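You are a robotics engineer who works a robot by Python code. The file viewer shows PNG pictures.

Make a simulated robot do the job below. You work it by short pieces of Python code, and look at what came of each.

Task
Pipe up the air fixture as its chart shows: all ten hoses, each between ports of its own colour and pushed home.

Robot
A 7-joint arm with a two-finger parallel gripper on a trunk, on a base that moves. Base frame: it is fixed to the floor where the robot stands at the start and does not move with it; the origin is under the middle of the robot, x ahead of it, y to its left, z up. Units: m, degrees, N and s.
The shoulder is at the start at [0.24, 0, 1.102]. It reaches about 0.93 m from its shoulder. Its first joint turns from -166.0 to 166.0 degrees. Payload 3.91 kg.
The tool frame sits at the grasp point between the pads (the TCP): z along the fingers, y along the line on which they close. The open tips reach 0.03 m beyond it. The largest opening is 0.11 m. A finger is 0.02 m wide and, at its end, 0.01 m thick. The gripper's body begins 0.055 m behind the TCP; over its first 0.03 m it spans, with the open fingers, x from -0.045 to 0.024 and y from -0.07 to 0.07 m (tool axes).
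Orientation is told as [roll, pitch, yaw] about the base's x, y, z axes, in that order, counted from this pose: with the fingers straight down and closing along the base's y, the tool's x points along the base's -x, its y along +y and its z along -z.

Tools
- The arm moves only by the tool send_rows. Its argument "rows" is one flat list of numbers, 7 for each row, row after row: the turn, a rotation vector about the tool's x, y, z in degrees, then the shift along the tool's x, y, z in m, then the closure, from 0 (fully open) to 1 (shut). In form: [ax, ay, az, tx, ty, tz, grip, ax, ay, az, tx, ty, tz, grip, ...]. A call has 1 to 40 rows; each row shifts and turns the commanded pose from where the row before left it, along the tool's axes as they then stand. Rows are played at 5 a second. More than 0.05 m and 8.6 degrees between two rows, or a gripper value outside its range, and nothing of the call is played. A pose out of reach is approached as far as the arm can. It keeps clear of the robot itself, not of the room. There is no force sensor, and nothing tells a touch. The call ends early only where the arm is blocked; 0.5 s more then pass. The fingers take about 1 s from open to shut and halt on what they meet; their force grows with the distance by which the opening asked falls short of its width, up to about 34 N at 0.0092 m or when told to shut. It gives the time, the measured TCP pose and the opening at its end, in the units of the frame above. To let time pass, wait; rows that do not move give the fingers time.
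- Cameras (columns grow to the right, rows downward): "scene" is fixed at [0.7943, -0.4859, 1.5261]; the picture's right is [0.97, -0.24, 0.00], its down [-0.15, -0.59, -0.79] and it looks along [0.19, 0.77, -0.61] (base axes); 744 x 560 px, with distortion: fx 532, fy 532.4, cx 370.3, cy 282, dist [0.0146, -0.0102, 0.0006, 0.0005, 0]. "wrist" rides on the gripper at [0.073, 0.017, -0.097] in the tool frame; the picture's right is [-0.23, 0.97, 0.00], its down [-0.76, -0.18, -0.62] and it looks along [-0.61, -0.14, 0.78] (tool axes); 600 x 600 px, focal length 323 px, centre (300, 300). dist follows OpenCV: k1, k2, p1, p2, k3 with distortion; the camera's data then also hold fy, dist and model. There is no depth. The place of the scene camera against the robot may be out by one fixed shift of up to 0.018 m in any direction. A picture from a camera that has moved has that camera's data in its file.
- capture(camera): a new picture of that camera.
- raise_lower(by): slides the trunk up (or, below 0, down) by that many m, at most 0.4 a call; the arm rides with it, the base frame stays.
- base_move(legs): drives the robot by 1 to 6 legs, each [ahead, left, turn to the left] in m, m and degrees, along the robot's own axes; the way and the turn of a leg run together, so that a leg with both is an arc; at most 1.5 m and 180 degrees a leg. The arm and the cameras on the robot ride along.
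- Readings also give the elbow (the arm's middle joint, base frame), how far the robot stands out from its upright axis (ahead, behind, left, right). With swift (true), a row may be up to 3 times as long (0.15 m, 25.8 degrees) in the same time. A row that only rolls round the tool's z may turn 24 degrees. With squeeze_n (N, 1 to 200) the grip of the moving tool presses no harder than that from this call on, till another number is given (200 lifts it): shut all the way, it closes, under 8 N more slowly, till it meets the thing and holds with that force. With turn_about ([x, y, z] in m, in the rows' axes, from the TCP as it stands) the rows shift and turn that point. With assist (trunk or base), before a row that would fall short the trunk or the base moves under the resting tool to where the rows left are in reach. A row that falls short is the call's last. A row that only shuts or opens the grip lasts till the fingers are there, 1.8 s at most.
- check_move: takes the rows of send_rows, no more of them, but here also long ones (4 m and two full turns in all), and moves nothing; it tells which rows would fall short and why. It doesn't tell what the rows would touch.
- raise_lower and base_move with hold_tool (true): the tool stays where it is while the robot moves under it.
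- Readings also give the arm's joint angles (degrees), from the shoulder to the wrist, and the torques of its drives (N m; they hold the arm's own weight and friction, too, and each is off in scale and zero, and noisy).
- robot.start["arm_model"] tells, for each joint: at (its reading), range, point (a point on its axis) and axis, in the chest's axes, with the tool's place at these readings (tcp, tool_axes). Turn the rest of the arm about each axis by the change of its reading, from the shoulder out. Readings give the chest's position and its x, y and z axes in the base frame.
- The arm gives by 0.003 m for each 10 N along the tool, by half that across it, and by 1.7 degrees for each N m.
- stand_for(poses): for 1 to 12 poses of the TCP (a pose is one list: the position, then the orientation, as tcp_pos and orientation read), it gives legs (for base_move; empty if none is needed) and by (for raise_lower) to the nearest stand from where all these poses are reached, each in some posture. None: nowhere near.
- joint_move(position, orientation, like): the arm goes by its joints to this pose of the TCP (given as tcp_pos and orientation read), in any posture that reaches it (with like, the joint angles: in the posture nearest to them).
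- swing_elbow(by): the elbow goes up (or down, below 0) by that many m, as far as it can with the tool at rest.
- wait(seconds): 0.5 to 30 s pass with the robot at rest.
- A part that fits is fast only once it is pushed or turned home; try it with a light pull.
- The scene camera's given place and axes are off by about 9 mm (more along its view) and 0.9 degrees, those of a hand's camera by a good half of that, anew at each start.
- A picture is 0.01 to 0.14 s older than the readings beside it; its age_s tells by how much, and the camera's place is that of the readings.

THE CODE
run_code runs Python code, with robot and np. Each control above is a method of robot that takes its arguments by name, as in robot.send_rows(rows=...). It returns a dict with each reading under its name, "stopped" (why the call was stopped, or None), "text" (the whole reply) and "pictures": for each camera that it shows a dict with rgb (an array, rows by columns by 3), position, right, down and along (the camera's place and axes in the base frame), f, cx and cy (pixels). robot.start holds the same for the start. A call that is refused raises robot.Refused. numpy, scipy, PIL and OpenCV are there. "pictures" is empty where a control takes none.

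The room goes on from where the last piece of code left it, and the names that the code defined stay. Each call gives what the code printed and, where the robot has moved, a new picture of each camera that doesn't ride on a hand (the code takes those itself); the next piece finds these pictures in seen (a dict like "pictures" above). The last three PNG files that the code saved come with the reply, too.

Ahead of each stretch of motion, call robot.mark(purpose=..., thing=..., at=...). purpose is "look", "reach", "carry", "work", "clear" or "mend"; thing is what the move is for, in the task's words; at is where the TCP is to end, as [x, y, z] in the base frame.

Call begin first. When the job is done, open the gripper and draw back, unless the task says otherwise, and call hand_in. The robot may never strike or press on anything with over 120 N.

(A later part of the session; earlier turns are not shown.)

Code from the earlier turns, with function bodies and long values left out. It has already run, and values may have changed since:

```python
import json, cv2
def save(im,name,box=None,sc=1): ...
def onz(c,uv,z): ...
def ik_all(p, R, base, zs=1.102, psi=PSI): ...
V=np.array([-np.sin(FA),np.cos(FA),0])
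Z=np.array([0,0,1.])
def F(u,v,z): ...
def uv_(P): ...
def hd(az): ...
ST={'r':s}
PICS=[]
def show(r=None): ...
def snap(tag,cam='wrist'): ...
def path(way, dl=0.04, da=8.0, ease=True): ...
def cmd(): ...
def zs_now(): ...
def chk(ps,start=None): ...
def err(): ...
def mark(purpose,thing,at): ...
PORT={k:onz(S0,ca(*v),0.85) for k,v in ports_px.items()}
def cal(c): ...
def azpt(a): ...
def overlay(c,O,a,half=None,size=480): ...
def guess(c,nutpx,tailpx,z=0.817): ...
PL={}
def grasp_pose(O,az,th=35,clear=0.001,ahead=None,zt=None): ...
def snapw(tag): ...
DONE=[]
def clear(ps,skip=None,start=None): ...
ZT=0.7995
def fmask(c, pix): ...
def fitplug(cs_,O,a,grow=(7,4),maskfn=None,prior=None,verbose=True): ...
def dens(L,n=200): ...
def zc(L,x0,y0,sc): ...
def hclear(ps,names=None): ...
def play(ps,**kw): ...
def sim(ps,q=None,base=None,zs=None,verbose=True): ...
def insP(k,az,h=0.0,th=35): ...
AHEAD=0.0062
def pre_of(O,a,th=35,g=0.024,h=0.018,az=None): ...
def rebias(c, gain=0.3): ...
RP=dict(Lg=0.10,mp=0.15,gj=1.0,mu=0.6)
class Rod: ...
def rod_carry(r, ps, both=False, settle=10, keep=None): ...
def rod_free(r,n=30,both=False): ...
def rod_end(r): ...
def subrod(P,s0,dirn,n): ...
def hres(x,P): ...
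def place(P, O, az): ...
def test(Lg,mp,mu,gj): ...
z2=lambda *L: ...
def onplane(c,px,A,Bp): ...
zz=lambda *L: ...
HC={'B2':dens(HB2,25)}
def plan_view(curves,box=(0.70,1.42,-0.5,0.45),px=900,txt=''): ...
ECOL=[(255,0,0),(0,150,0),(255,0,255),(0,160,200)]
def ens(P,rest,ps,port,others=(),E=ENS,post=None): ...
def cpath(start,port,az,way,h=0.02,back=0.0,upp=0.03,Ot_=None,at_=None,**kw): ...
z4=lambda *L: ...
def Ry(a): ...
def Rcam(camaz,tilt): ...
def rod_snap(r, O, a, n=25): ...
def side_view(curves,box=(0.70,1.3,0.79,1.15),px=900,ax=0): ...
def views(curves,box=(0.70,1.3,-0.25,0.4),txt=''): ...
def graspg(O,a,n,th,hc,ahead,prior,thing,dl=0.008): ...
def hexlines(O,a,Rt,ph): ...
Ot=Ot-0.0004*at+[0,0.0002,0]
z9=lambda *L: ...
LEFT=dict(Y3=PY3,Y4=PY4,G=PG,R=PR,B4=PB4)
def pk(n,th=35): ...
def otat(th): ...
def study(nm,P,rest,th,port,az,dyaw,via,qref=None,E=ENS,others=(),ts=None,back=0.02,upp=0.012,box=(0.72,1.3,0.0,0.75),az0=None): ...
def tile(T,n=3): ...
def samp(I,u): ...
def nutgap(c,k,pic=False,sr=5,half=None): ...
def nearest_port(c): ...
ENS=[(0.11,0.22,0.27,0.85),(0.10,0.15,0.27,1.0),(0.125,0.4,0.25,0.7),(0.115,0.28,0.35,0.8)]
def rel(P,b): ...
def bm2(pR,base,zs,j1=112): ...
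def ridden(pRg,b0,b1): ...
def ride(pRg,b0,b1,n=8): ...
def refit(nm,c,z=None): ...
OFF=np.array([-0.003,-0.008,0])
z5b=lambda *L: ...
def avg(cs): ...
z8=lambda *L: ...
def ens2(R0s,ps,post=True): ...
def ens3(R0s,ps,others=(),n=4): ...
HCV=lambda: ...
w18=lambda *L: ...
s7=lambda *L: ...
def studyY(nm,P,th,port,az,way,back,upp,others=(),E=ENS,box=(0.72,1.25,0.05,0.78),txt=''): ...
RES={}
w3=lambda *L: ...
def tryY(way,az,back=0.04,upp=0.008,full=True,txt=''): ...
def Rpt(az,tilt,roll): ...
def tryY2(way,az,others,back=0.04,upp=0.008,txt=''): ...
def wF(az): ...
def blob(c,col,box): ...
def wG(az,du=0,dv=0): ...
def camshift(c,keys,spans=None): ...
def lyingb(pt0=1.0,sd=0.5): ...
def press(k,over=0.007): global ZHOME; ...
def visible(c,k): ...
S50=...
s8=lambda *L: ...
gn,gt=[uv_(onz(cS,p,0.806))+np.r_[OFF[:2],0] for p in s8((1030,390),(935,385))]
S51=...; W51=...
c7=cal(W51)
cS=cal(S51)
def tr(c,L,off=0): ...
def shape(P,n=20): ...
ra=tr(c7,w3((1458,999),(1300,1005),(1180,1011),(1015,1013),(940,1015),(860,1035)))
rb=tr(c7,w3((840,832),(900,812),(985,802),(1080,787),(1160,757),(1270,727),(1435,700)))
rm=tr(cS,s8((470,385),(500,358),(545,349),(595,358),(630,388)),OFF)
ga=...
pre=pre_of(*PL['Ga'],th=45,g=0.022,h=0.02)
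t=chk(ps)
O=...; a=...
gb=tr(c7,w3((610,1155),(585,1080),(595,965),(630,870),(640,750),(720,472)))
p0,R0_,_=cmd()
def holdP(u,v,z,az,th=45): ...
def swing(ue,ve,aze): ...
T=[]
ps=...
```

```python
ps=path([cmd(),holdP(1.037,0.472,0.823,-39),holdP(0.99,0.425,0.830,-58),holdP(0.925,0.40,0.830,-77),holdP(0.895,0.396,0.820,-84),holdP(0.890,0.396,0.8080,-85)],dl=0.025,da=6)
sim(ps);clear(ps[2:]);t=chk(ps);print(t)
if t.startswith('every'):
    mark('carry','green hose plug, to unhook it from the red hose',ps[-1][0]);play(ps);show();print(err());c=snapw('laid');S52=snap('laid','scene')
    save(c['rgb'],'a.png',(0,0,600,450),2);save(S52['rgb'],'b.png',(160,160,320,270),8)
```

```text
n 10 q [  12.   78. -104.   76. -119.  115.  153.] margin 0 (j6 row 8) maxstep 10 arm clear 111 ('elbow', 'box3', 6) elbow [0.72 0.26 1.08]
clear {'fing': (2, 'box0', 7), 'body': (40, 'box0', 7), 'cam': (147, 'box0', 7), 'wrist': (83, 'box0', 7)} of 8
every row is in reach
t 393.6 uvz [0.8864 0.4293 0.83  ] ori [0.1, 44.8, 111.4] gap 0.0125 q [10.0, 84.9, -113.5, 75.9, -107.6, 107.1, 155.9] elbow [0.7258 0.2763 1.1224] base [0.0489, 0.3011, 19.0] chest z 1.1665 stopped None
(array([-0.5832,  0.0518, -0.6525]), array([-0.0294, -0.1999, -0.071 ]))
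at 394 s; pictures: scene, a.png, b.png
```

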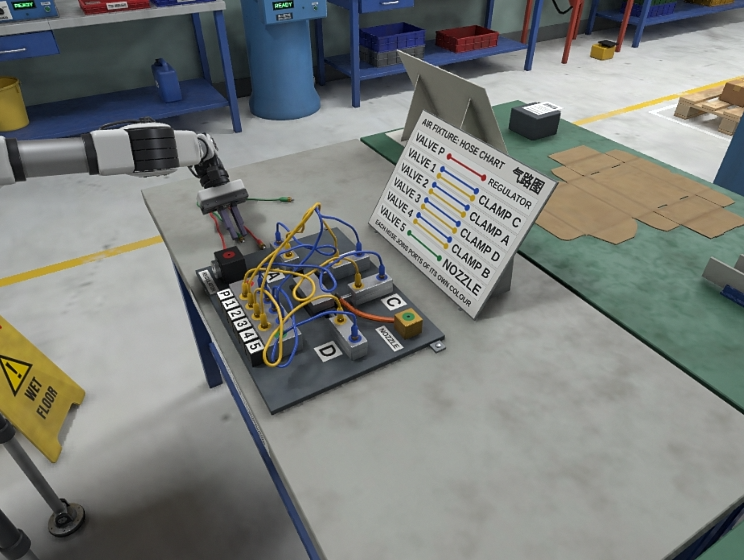

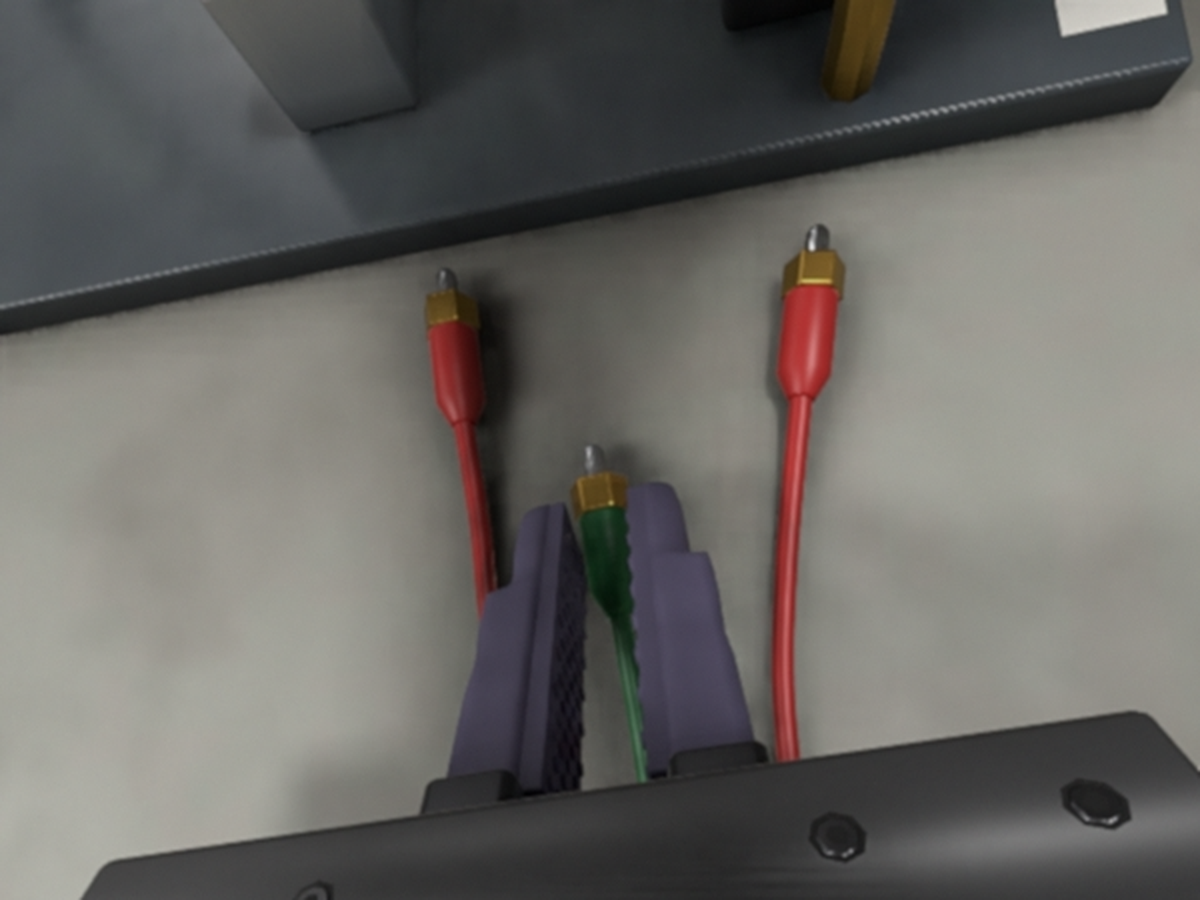

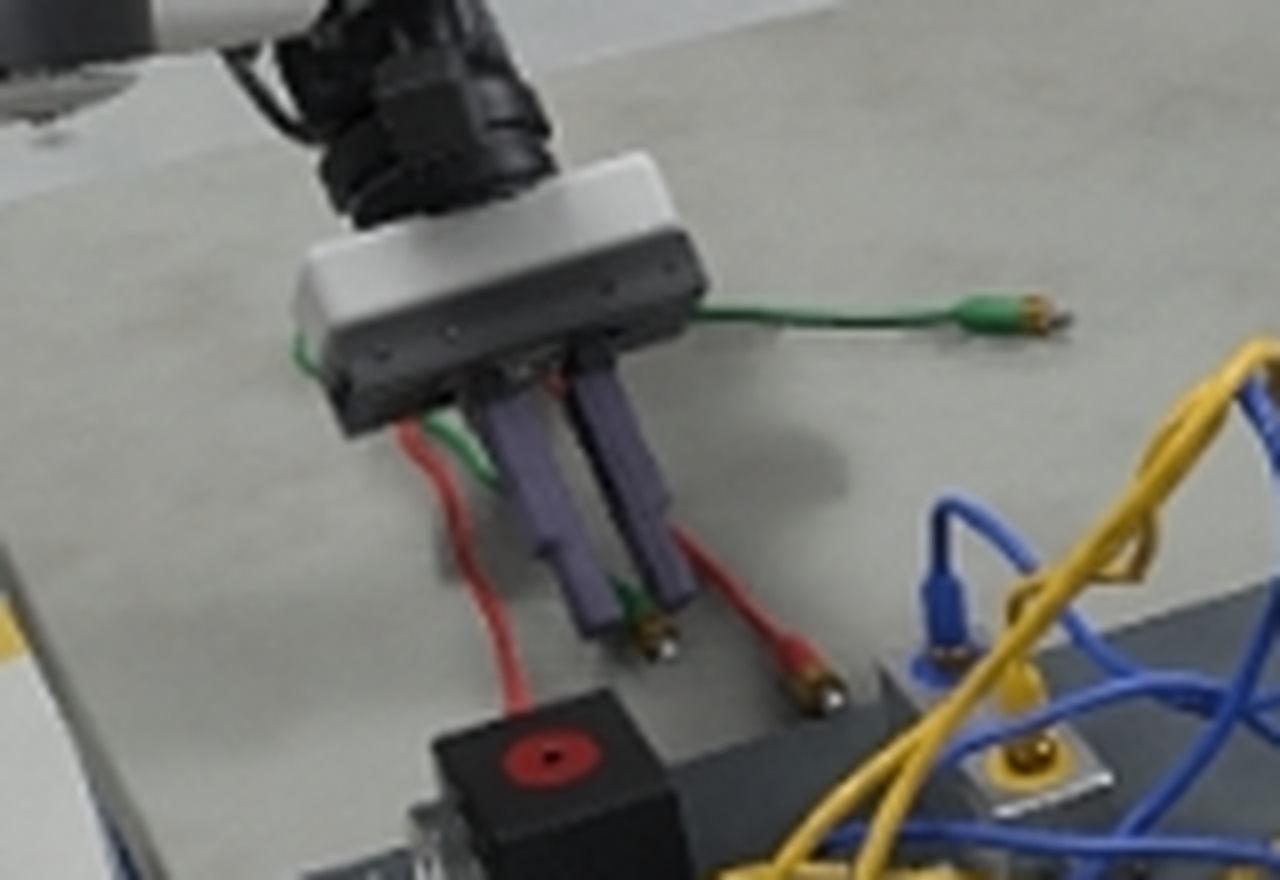

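```python
w2=lambda *L:zc(L,0,0,2)
p0,R0_,_=cmd();mark('clear','green hose plug',p0);play([(p0,R0_,0.022)]);c=snapw('open');W53=c;print(rebias(c))
for nm,n_,t_ in (('Rb',(452,308),(463,420)),('Ra',(814,270),(803,395))):
    O,a=fitplug([cal(c)],*guess(cal(c),w2(n_)[0],w2(t_)[0],0.8068),prior=lyingb(),maskfn=fmask);PL[nm]=(O,a)
save(c['rgb'],'a.png',(0,0,600,450),2);save(snap('s','scene')['rgb'],'b.png',(160,160,320,270),8)
b0=ST['r']['robot x, y, heading']
for nm in ('Ra','Rb'):
  for th in (40,45,50):
    v=pk(nm,th);Q,EL=ik_all(v[0],v[1],b0,zs_now());m=(Q[:,2]<0)&(Q[:,5]>0)&(Q[:,1]>0)&(EL[:,2]>0.97);print(nm,th,bm2(v,b0,zs_now()),Q[m][[0,m.sum()//2,-1]].round().tolist())
for k in ('P','R'):
  for th in (40,50):
    for az in (-120,-90,-60,-40,-20,0):
        v=insP(k,az,0,th);print(k,th,az,bm2(v,b0,zs_now()),end=' ');clear([(v[0],v[1],0.02)])
```

```text
[-0.5737 -0.3326  0.5012]
O [0.9234 0.3453 0.8068] az,pitch [-86.8   0.3] sd [0.1 0.1 0.1] [0.2 0.4] shift []
O [0.8352 0.3513 0.8069] az,pitch [-101.8    0.3] sd [0.  0.1 0.1] [0.1 0.4] shift []
Ra 40 13 [[-2.0, 103.0, -147.0, 79.0, -69.0, 89.0, 169.0], [8.0, 94.0, -130.0, 79.0, -84.0, 102.0, 172.0], [14.0, 84.0, -114.0, 79.0, -100.0, 115.0, 171.0]]
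Ra 45 14 [[0.0, 105.0, -146.0, 83.0, -68.0, 84.0, 169.0], [8.0, 99.0, -133.0, 83.0, -80.0, 94.0, 172.0], [18.0, 82.0, -110.0, 83.0, -102.0, 114.0, 171.0]]
Ra 50 14 [[3.0, 108.0, -145.0, 86.0, -68.0, 79.0, 169.0], [11.0, 101.0, -132.0, 86.0, -79.0, 89.0, 172.0], [22.0, 80.0, -106.0, 86.0, -105.0, 113.0, 171.0]]
Rb 40 16 [[-3.0, 100.0, -147.0, 70.0, -81.0, 87.0, 153.0], [8.0, 90.0, -125.0, 70.0, -101.0, 101.0, 153.0], [14.0, 77.0, -105.0, 70.0, -124.0, 114.0, 147.0]]
Rb 45 18 [[-0.0, 102.0, -146.0, 73.0, -79.0, 83.0, 152.0], [12.0, 89.0, -121.0, 73.0, -103.0, 100.0, 152.0], [17.0, 75.0, -101.0, 73.0, -125.0, 114.0, 146.0]]
Rb 50 21 [[2.0, 104.0, -146.0, 75.0, -77.0, 78.0, 152.0], [14.0, 91.0, -120.0, 75.0, -101.0, 96.0, 152.0], [20.0, 74.0, -97.0, 75.0, -127.0, 113.0, 145.0]]
P 40 -120 19 clear {'fing': (3, 'box2', 0), 'body': (40, 'Ay', 0), 'cam': (19, 'Ab', 0), 'wrist': (76, 'Ab', 0)} of 1
P 40 -90 19 clear {'fing': (3, 'box2', 0), 'body': (42, 'box3', 0), 'cam': (32, 'box3', 0), 'wrist': (80, 'box3', 0)} of 1
P 40 -60 23 clear {'fing': (3, 'box2', 0), 'body': (42, 'box3', 0), 'cam': (27, 'box3', 0), 'wrist': (80, 'box3', 0)} of 1
P 40 -40 16 clear {'fing': (3, 'box2', 0), 'body': (42, 'box3', 0), 'cam': (42, 'box3', 0), 'wrist': (88, 'box3', 0)} of 1
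P 40 -20 12 clear {'fing': (3, 'box2', 0), 'body': (42, 'box3', 0), 'cam': (71, 'box3', 0), 'wrist': (101, 'box3', 0)} of 1
P 40 0 13 clear {'fing': (0, '1y', 0), 'body': (47, 'box3', 0), 'cam': (88, 'box2', 0), 'wrist': (115, 'box3', 0)} of 1
P 50 -120 14 clear {'fing': (3, 'box2', 0), 'body': (27, 'Ay', 0), 'cam': (7, 'Ab', 0), 'wrist': (52, 'Ab', 0)} of 1
P 50 -90 16 clear {'fing': (3, 'box2', 0), 'body': (30, 'box3', 0), 'cam': (21, 'box3', 0), 'wrist': (60, 'box3', 0)} of 1
P 50 -60 20 clear {'fing': (3, 'box2', 0), 'body': (30, 'box3', 0), 'cam': (12, 'box3', 0), 'wrist': (59, 'box3', 0)} of 1
P 50 -40 14 clear {'fing': (3, 'box2', 0), 'body': (30, 'box3', 0), 'cam': (34, 'box3', 0), 'wrist': (73, 'box3', 0)} of 1
P 50 -20 -9 clear {'fing': (3, 'box2', 0), 'body': (30, 'box3', 0), 'cam': (68, 'box3', 0), 'wrist': (91, 'box3', 0)} of 1
P 50 0 8 clear {'fing': (0, '1y', 0), 'body': (40, 'box3', 0), 'cam': (77, 'box0', 0), 'wrist': (107, 'box2', 0)} of 1
R 40 -120 17 clear {'fing': (-1, 'box3', 0), 'body': (48, 'Ab', 0), 'cam': (93, 'Ab', 0), 'wrist': (116, 'Ab', 0)} of 1
R 40 -90 18 clear {'fing': (-1, 'box3', 0), 'body': (76, 'box3', 0), 'cam': (104, 'box0', 0), 'wrist': (141, 'box3', 0)} of 1
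R 40 -60 20 clear {'fing': (-1, 'box3', 0), 'body': (63, 'box3', 0), 'cam': (104, 'box0', 0), 'wrist': (127, 'box3', 0)} of 1
R 40 -40 16 clear {'fing': (-1, 'box3', 0), 'body': (59, 'box3', 0), 'cam': (102, 'box3', 0), 'wrist': (121, 'box3', 0)} of 1
R 40 -20 10 clear {'fing': (-1, 'box3', 0), 'body': (58, 'box3', 0), 'cam': (97, 'box3', 0), 'wrist': (120, 'box3', 0)} of 1
R 40 0 8 clear {'fing': (-1, 'box3', 0), 'body': (60, 'box3', 0), 'cam': (99, 'box3', 0), 'wrist': (123, 'box3', 0)} of 1
R 50 -120 12 clear {'fing': (-1, 'box3', 0), 'body': (38, 'Ab', 0), 'cam': (80, 'box0', 0), 'wrist': (107, 'Ab', 0)} of 1
R 50 -90 15 clear {'fing': (-1, 'box3', 0), 'body': (73, 'box3', 0), 'cam': (80, 'box0', 0), 'wrist': (137, 'box0', 0)} of 1
R 50 -60 16 clear {'fing': (-1, 'box3', 0), 'body': (57, 'box3', 0), 'cam': (80, 'box0', 0), 'wrist': (121, 'box3', 0)} of 1
R 50 -40 15 clear {'fing': (-1, 'box3', 0), 'body': (51, 'box3', 0), 'cam': (80, 'box0', 0), 'wrist': (114, 'box3', 0)} of 1
R 50 -20 8 clear {'fing': (-1, 'box3', 0), 'body': (50, 'box3', 0), 'cam': (86, 'box0', 0), 'wrist': (113, 'box3', 0)} of 1
R 50 0 -9 clear {'fing': (-1, 'box3', 0), 'body': (52, 'box3', 0), 'cam': (90, 'box0', 0), 'wrist': (116, 'box3', 0)} of 1
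at 394 s; pictures: scene, a.png, b.png
```

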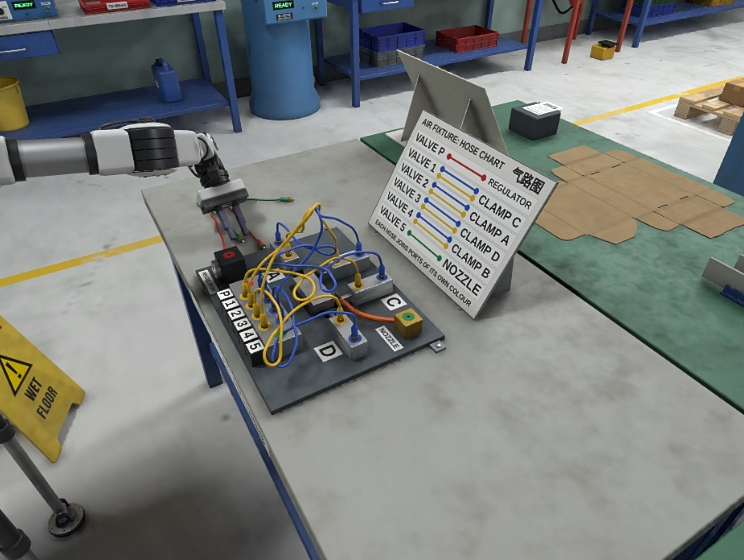

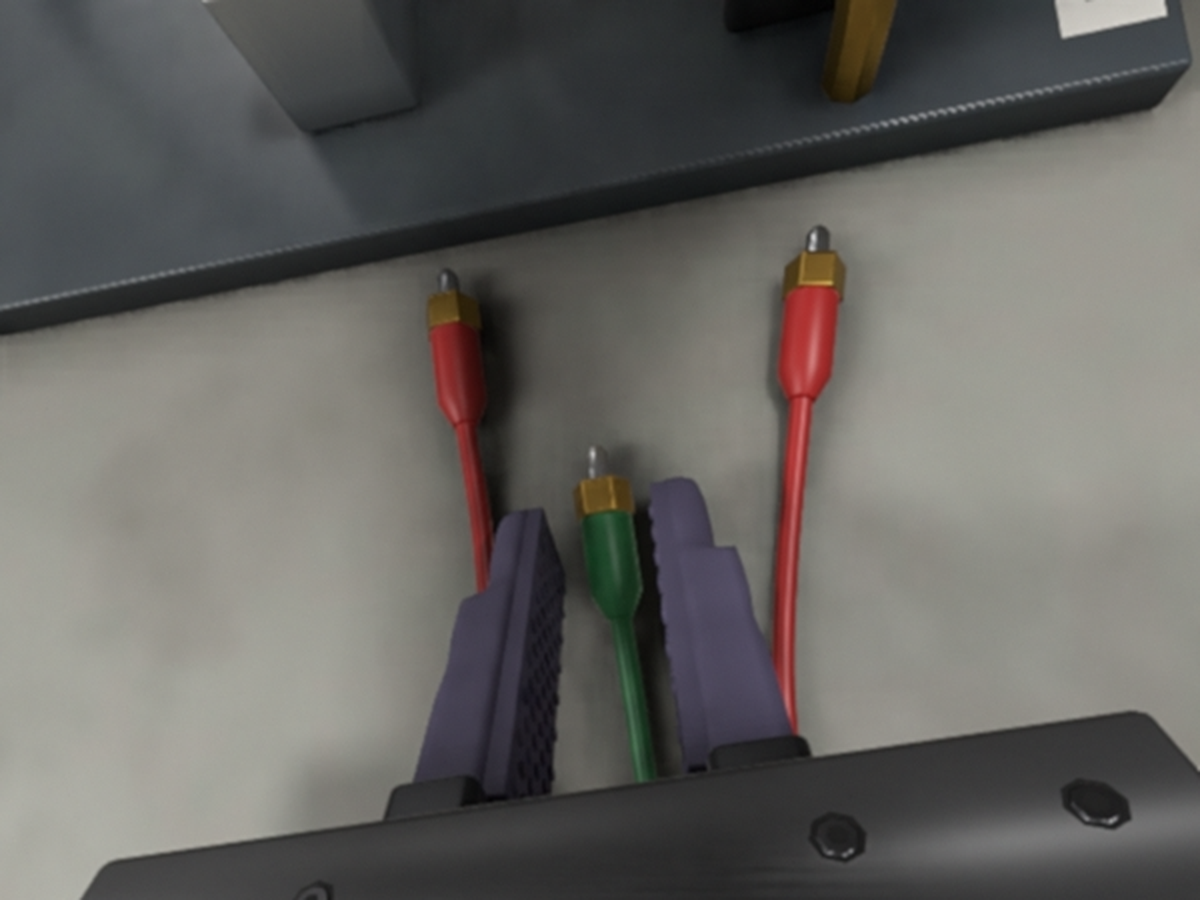

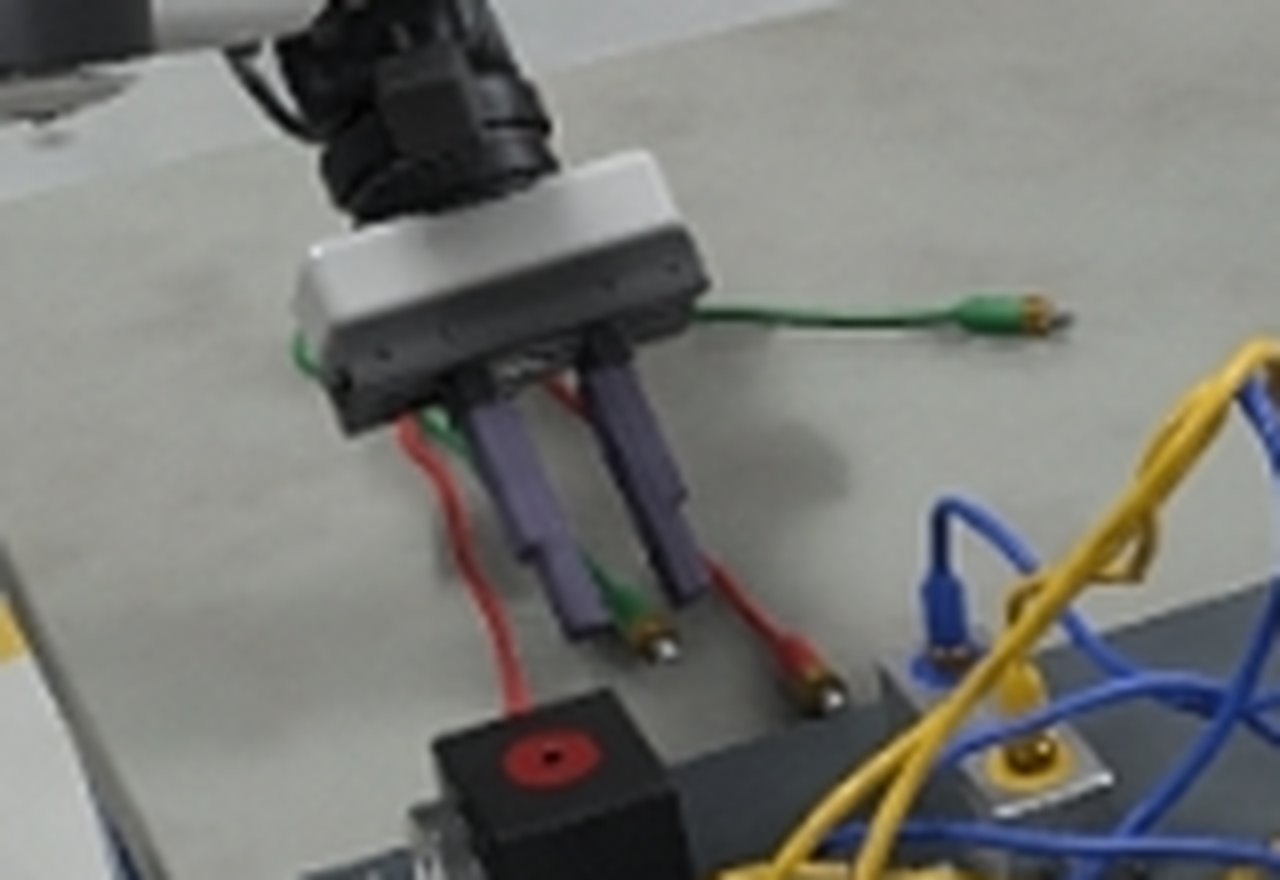

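```python
cS=cal(PICS[-1]);c=W53
ra=tr(cal(c),w2((803,395),(790,550),(785,730)));rb=tr(cal(c),w2((487,580),(475,490),(463,420)));print(ra.round(3),rb.round(3))
ra2=tr(cS,s8((465,545),(445,470),(405,425)),OFF);rb2=tr(cS,s8((548,378),(580,410)),OFF);print(ra2.round(3),rb2.round(3))
LEFT['R2']=shape(np.vstack([uv_(PL['Ra'][0]),ra,ra2[1:],[[0.862,0.572,.804],[0.876,0.587,.804],[0.895,0.585,.804],[0.907,0.565,.804],[0.908,0.53,.804],[0.907,0.48,.804]],rb,uv_(PL['Rb'][0])]))
PRb=LEFT['R2'][::-1].copy();PRrest=LEFT['R'][::-1].copy()
def studyR(port,az,way,back=0.02,upp=0.012,th=43,txt='',E=ENS[:3],others=()):
    O,a=PL['Rb'];az0=azpt(a)[0];st=grasp_pose(O,az0,th,0.0008,ahead=AHEAD);qg=np.array([12,87,-117,73,-105,102,152.]);u0,v0,_=uv_(st[0]);o_,a_=otat(th)
    ps=cpath(st,port,az,[((u0,v0+0.005,0.868),Rcam(az0+4,th-86))]+way,Ot_=o_,at_=a_,back=back,upp=upp);print(port,az,end=' ');sim(ps,qg)
    rs=ens(PRb,PRb,[(st[0],st[1],0)]+ps,port,others,E)
    return views(HCV()+[(np.array([[0.89,0.386,.8],[0.886,0.43,.8],[0.878,0.5,.8],[0.85,0.6,.8]]),(120,200,120))]+[(r.nodes(),c_) for r,c_ in zip(rs,ECOL)],box=(0.66,1.08,0.05,0.6),txt=txt or '%s %d'%(port,az)),rs,ps
T=[]
for port,az in (('P',-90),('P',-45),('R',-90),('R',-45)):
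    ce=180+az;pe=uv_(PORT[port]-0.07*hd(az)+0.12*Z)
    way=[((0.90,0.41,0.97),Rcam(-87+0.25*(ce+87),-22)),((0.865,0.38,1.04),Rcam(-87+0.6*(ce+87),8)),(tuple(pe),Rcam(-87+0.93*(ce+87),36))]
    im,rs_,ps=studyR(port,az,way);T.append(im);RES[port,az]=(rs_,ps)
save(np.hstack(T),'a.png')
```

```text
[[0.841 0.38  0.804]
 [0.847 0.416 0.804]
 [0.853 0.456 0.804]] [[0.919 0.416 0.804]
 [0.921 0.393 0.804]
 [0.923 0.374 0.804]]
[[0.852 0.475 0.804]
 [0.86  0.522 0.804]
 [0.857 0.556 0.804]] [[0.907 0.562 0.804]
 [0.91  0.537 0.804]]
length 0.51
P -90 n 27 q [  48.  100. -114.  110. -108.  103.  -25.] margin 5 (j6 row 21) maxstep 10 arm clear 145 ('fore', 'box3', 26) elbow [0.65 0.06 1.21]
    (array([0.802, 0.361, 0.805]), 65, -11) top 0.92
    (array([0.81 , 0.369, 0.806]), 56, -9) top 0.91
    (array([0.805, 0.345, 0.805]), 58, -22) top 0.94
P -45 n 33 q [  61.  105. -118.  131. -135.   83.  -51.] margin 11 (j4 row 30) maxstep 10 arm clear 145 ('fore', 'box0', 0) elbow [0.58 0.   1.25]
    (array([0.816, 0.373, 0.805]), 120, -13) top 0.93
    (array([0.772, 0.371, 0.806]), 90, -10) top 0.92
    (array([0.808, 0.342, 0.805]), 141, -22) top 0.93
R -90 n 28 q [  35.   99. -112.  107. -100.  108.  -17.] margin 2 (j6 row 24) maxstep 9 arm clear 145 ('fore', 'box0', 0) elbow [0.69 0.12 1.21]
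    (array([0.84 , 0.376, 0.805]), 48, -7) top 0.93
    (array([0.858, 0.376, 0.805]), 40, -6) top 0.92
    (array([0.802, 0.354, 0.808]), 102, -47) top 0.95
R -45 n 33 q [  45.  106. -116.  130. -125.   91.  -41.] margin 10 (j6 row 24) maxstep 10 arm clear 145 ('fore', 'box0', 0) elbow [0.65 0.08 1.25]
    (array([0.857, 0.396, 0.805]), 106, -6) top 0.93
    (array([0.852, 0.41 , 0.806]), 64, -27) top 0.94
    (array([0.845, 0.359, 0.805]), 134, -19) top 0.94
at 394 s; pictures: a.png
```

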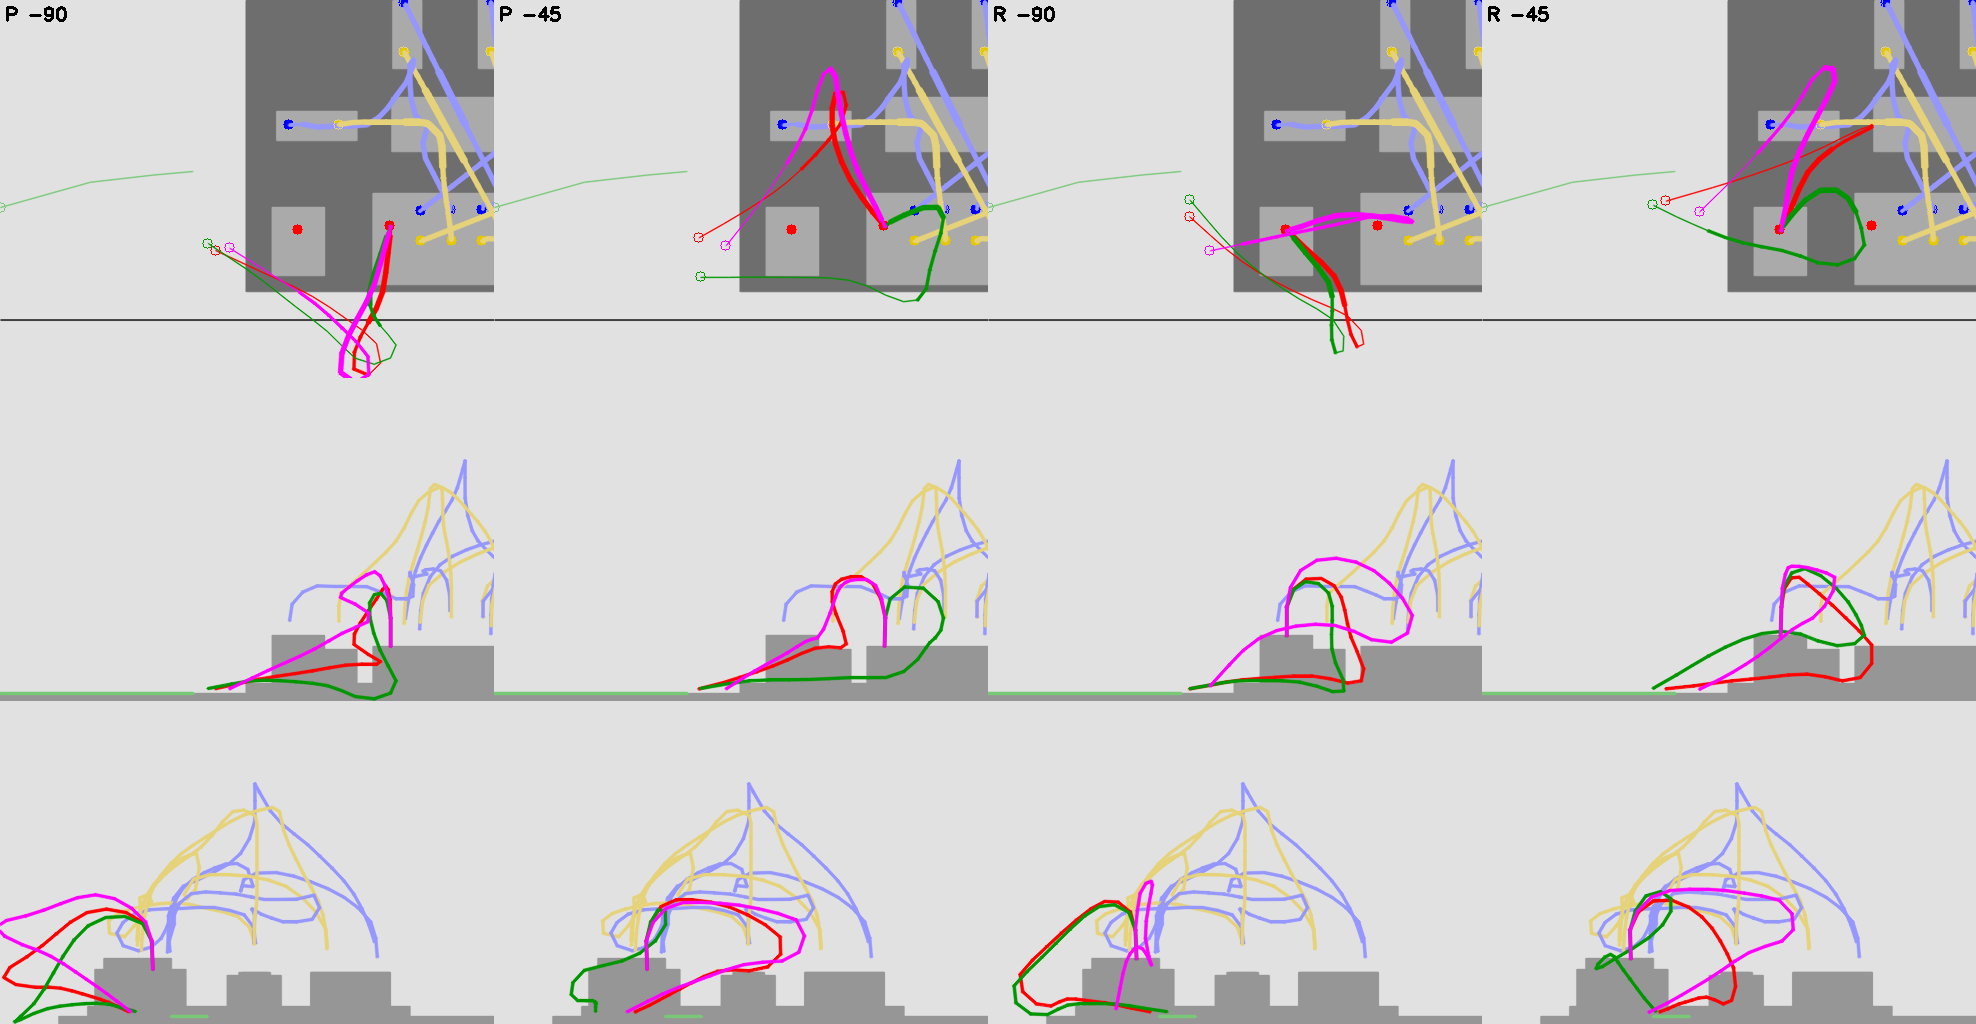

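```python
GL=np.array([[0.89,0.386,.8],[0.886,0.43,.8],[0.878,0.5,.8],[0.85,0.57,.8],[0.835,0.62,.8],[0.86,0.65,.8],[0.918,0.626,.8],[0.976,0.589,.8],[1.075,0.516,.8]])
def studyR2(port,az,way,back=0.02,upp=0.012,th=43,E=ENS[:3],others=(),full=True):
    O,a=PL['Rb'];az0=azpt(a)[0];st=grasp_pose(O,az0,th,0.0008,ahead=AHEAD);qg=np.array([12,87,-117,73,-105,102,152.]);u0,v0,_=uv_(st[0]);o_,a_=otat(th)
    ps=cpath(st,port,az,[((u0,v0+0.005,0.868),Rcam(az0+4,th-86))]+way,Ot_=o_,at_=a_,back=back,upp=upp,dl=0.045);print(port,az,end=' ');sim(ps,qg)
    if not full: return ps
    r=Rod(PRb,PRb);r.done=list(DONE);rod_free(r,3);K=[];rod_carry(r,[(st[0],st[1],0)]+ps,keep=K,settle=2);Et=np.array([k[-1] for k in K])
    rs=ens(PRb,PRb,[(st[0],st[1],0)]+ps,port,others,E);print(Et[::12].round(3).tolist())
    return plan_view(HCV()+[(GL,(120,200,120)),(Et,(0,0,0))]+[(r.nodes(),c_) for r,c_ in zip(rs,ECOL)],box=(0.66,1.15,0.05,0.68),txt='%s %d'%(port,az)),rs,ps
T=[]
for az in (-15,-35):
    way=[((0.885,0.41,0.98),Rcam(-45,-32)),((0.835,0.42,1.10),Rcam(30,-12)),((0.80,0.43,1.21),Rcam(100,14)),((0.84,0.47,1.27),Rcam(150,32)),((0.905,0.50,1.245),Rcam(168,38)),((0.885,0.44,1.14),Rcam(170,40)),((0.81,0.28,1.02),Rcam(182+az,42))]
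    im,rs_,ps=studyR2('P',az,way,others=[HC['B4'],HC['Y4']]);T.append(im);RES['P',az]=(rs_,ps)
save(np.hstack(T),'a.png',None,1.4)
```

```text
P -15 n 47 q [  83.   94. -113.  137. -150.   66.  -89.] margin 0 (j6 row 28) maxstep 10 arm clear 148 ('fore', 'box0', 0) elbow [ 0.47 -0.06  1.18]
    (array([0.937, 0.458, 0.805]), 89, -1) top 0.91
    (array([0.953, 0.461, 0.805]), 84, 0) top 0.91
    (array([0.937, 0.424, 0.805]), 41, -5) top 0.92
[[0.835, 0.351, 0.806], [0.836, 0.352, 0.806], [0.836, 0.346, 0.805], [0.836, 0.338, 0.805], [0.838, 0.335, 0.805], [0.841, 0.333, 0.807], [0.844, 0.333, 0.809], [0.846, 0.333, 0.811], [0.867, 0.356, 0.857], [0.929, 0.41, 0.893], [0.999, 0.467, 0.877], [1.004, 0.5, 0.828], [0.987, 0.5, 0.811], [0.983, 0.498, 0.81], [0.98, 0.495, 0.809], [0.978, 0.492, 0.807], [0.97, 0.484, 0.805], [0.95, 0.46, 0.805]]
P -35 n 47 q [  70.   98. -114.  134. -144.   81.  -65.] margin 0 (j6 row 26) maxstep 10 arm clear 148 ('fore', 'box0', 0) elbow [ 0.54 -0.03  1.2 ]
    (array([0.937, 0.448, 0.805]), 92, -2) top 0.91
    (array([0.954, 0.461, 0.805]), 83, 0) top 0.91
    (array([0.926, 0.427, 0.805]), 97, -13) top 0.93
[[0.835, 0.351, 0.806], [0.836, 0.352, 0.806], [0.836, 0.346, 0.805], [0.836, 0.338, 0.805], [0.838, 0.336, 0.805], [0.841, 0.333, 0.806], [0.844, 0.333, 0.809], [0.846, 0.333, 0.811], [0.865, 0.355, 0.855], [0.926, 0.407, 0.893], [0.993, 0.464, 0.881], [1.006, 0.502, 0.834], [0.986, 0.502, 0.811], [0.983, 0.499, 0.81], [0.98, 0.496, 0.809], [0.976, 0.492, 0.807], [0.962, 0.477, 0.805], [0.944, 0.453, 0.805]]
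at 394 s; pictures: a.png
```

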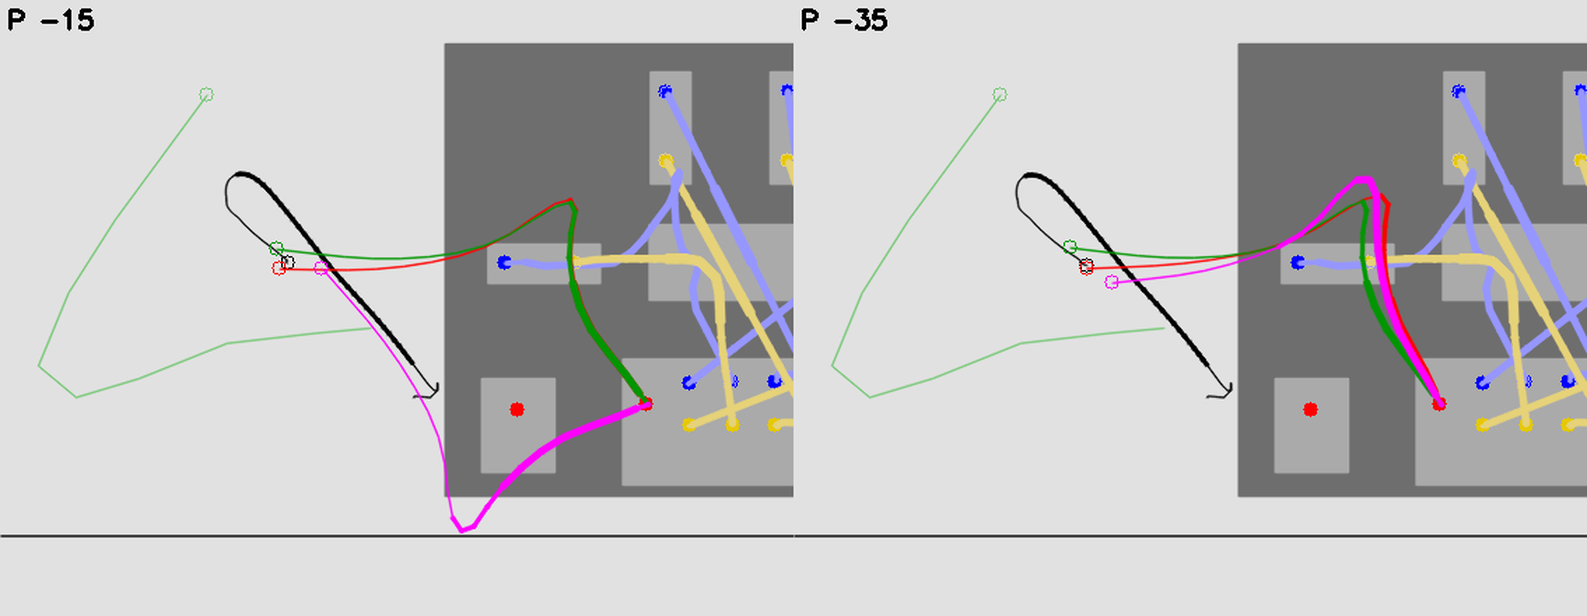

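```python
T=[]
for az in (-5,-25,-50):
    way=[((0.885,0.41,0.98),Rcam(-45,-32)),((0.835,0.42,1.10),Rcam(30,-14)),((0.80,0.43,1.20),Rcam(100,10)),((0.85,0.46,1.265),Rcam(152,32)),((0.93,0.48,1.245),Rcam(170,38)),((0.90,0.44,1.14),Rcam(178+az*0.5,40)),(tuple(uv_(PORT['R']-0.05*hd(az)+0.16*Z+0.04*V)),Rcam(180+az,42))]
    im,rs_,ps=studyR2('R',az,way,back=0.005,upp=0.03,others=[HC['B4'],HC['Y4']]);T.append(im);RES['R',az]=(rs_,ps)
save(np.hstack(T),'a.png',None,1.15)
```

```text
R -5 SHORT 0.003 n 46 q [  73.   90. -110.  141. -150.   72.  -90.] margin 0 (j4 row 42) maxstep 10 arm clear 148 ('fore', 'box0', 0) elbow [ 0.53 -0.04  1.16]
    (array([0.976, 0.465, 0.805]), 24, 0) top 0.93
    (array([1.004, 0.484, 0.805]), 61, -9) top 0.94
    (array([0.947, 0.465, 0.805]), 24, -9) top 0.93
[[0.835, 0.351, 0.806], [0.836, 0.352, 0.806], [0.836, 0.346, 0.805], [0.836, 0.338, 0.805], [0.839, 0.335, 0.805], [0.842, 0.333, 0.807], [0.845, 0.333, 0.809], [0.848, 0.333, 0.811], [0.869, 0.356, 0.847], [0.935, 0.402, 0.887], [1.007, 0.45, 0.881], [1.03, 0.49, 0.839], [1.007, 0.496, 0.811], [1.002, 0.495, 0.81], [0.997, 0.492, 0.809], [0.992, 0.489, 0.807], [0.988, 0.483, 0.805], [0.98, 0.471, 0.805]]
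R -25 n 46 q [  58.   97. -112.  138. -142.   87.  -64.] margin 0 (j6 row 27) maxstep 10 arm clear 148 ('fore', 'box0', 0) elbow [0.6  0.01 1.2 ]
    (array([0.991, 0.479, 0.805]), 78, -1) top 0.93
    (array([1.002, 0.476, 0.805]), 75, 0) top 0.93
    (array([0.962, 0.467, 0.805]), 22, -9) top 0.93
[[0.835, 0.351, 0.806], [0.836, 0.352, 0.806], [0.836, 0.346, 0.805], [0.836, 0.338, 0.805], [0.838, 0.335, 0.805], [0.841, 0.333, 0.806], [0.845, 0.333, 0.809], [0.848, 0.333, 0.811], [0.868, 0.355, 0.846], [0.933, 0.4, 0.886], [1.005, 0.45, 0.882], [1.028, 0.485, 0.835], [1.008, 0.488, 0.811], [1.003, 0.487, 0.81], [0.999, 0.485, 0.809], [0.996, 0.482, 0.807], [0.996, 0.481, 0.805], [0.993, 0.48, 0.805]]
R -50 n 46 q [  46.   99. -112.  128. -126.   99.  -42.] margin 0 (j6 row 27) maxstep 10 arm clear 148 ('fore', 'box0', 0) elbow [0.65 0.07 1.21]
    (array([0.988, 0.466, 0.805]), 79, -1) top 0.93
    (array([0.998, 0.465, 0.805]), 75, 0) top 0.93
    (array([0.975, 0.46 , 0.805]), 85, -10) top 0.93
[[0.835, 0.351, 0.806], [0.836, 0.352, 0.806], [0.836, 0.346, 0.805], [0.836, 0.338, 0.805], [0.838, 0.336, 0.805], [0.841, 0.333, 0.806], [0.845, 0.333, 0.809], [0.848, 0.333, 0.811], [0.867, 0.355, 0.847], [0.932, 0.4, 0.886], [1.006, 0.45, 0.881], [1.026, 0.481, 0.832], [1.008, 0.479, 0.811], [1.003, 0.478, 0.81], [1.0, 0.475, 0.809], [0.997, 0.473, 0.806], [0.994, 0.471, 0.805]]
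at 394 s; pictures: a.png
```

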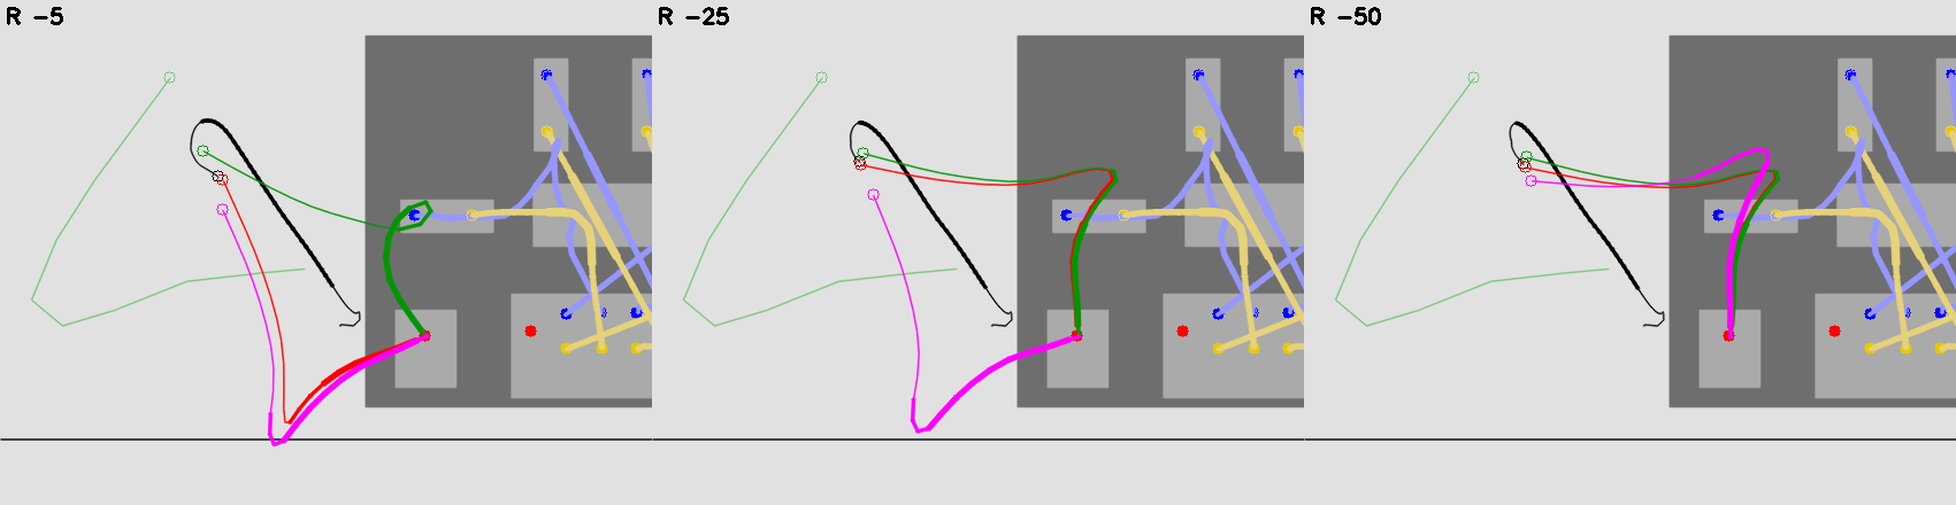

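```python
p0,R0_,g=cmd();pre=pre_of(*PL['Rb'],th=43,g=0.022,h=0.018)
ps=path([cmd(),(p0+0.018*Z,R0_,0.022),((p0+pre[0])/2+0.016*Z,pre[1],0.022),pre],dl=0.02);sim(ps);clear(ps[1:]);t=chk(ps);print(t)
if t.startswith('every'):
    mark('reach','red hose plug',pre[0]);play(ps);show();c=snapw('pre');W54=c;print(rebias(c));O,a=fitplug([cal(c)],*PL['Rb'],prior=lyingb(),maskfn=fmask)
    save(np.hstack([cv2.resize(c['rgb'],(640,640)),overlay(cal(c),O,a,half=40,size=640)]),'a.png');save(snap('s','scene')['rgb'],'b.png',(160,160,320,270),8)
```

```text
n 6 q [  13.   87. -115.   73. -109.  107.  151.] margin 5 (j6 row 2) maxstep 2 arm clear 138 ('fore', 'box0', 0) elbow [0.73 0.25 1.13]
clear {'fing': (17, 'box0', 4), 'body': (52, 'box0', 4), 'cam': (131, 'Ab', 4), 'wrist': (94, 'box0', 4)} of 5
every row is in reach
t 395.9 uvz [0.9222 0.3798 0.845 ] ori [0.4, 47.0, 109.9] gap 0.0227 q [11.9, 88.6, -118.1, 71.8, -105.4, 104.0, 150.8] elbow [0.7282 0.2629 1.1432] base [0.0489, 0.3011, 19.0] chest z 1.1711 stopped None
[ 0.6444 -0.04   -0.2586]
O [0.9232 0.3456 0.8067] az,pitch [-86.9   0.9] sd [0.1 0.1 0.1] [0.1 0.4] shift []
at 396 s; pictures: scene, a.png, b.png
```

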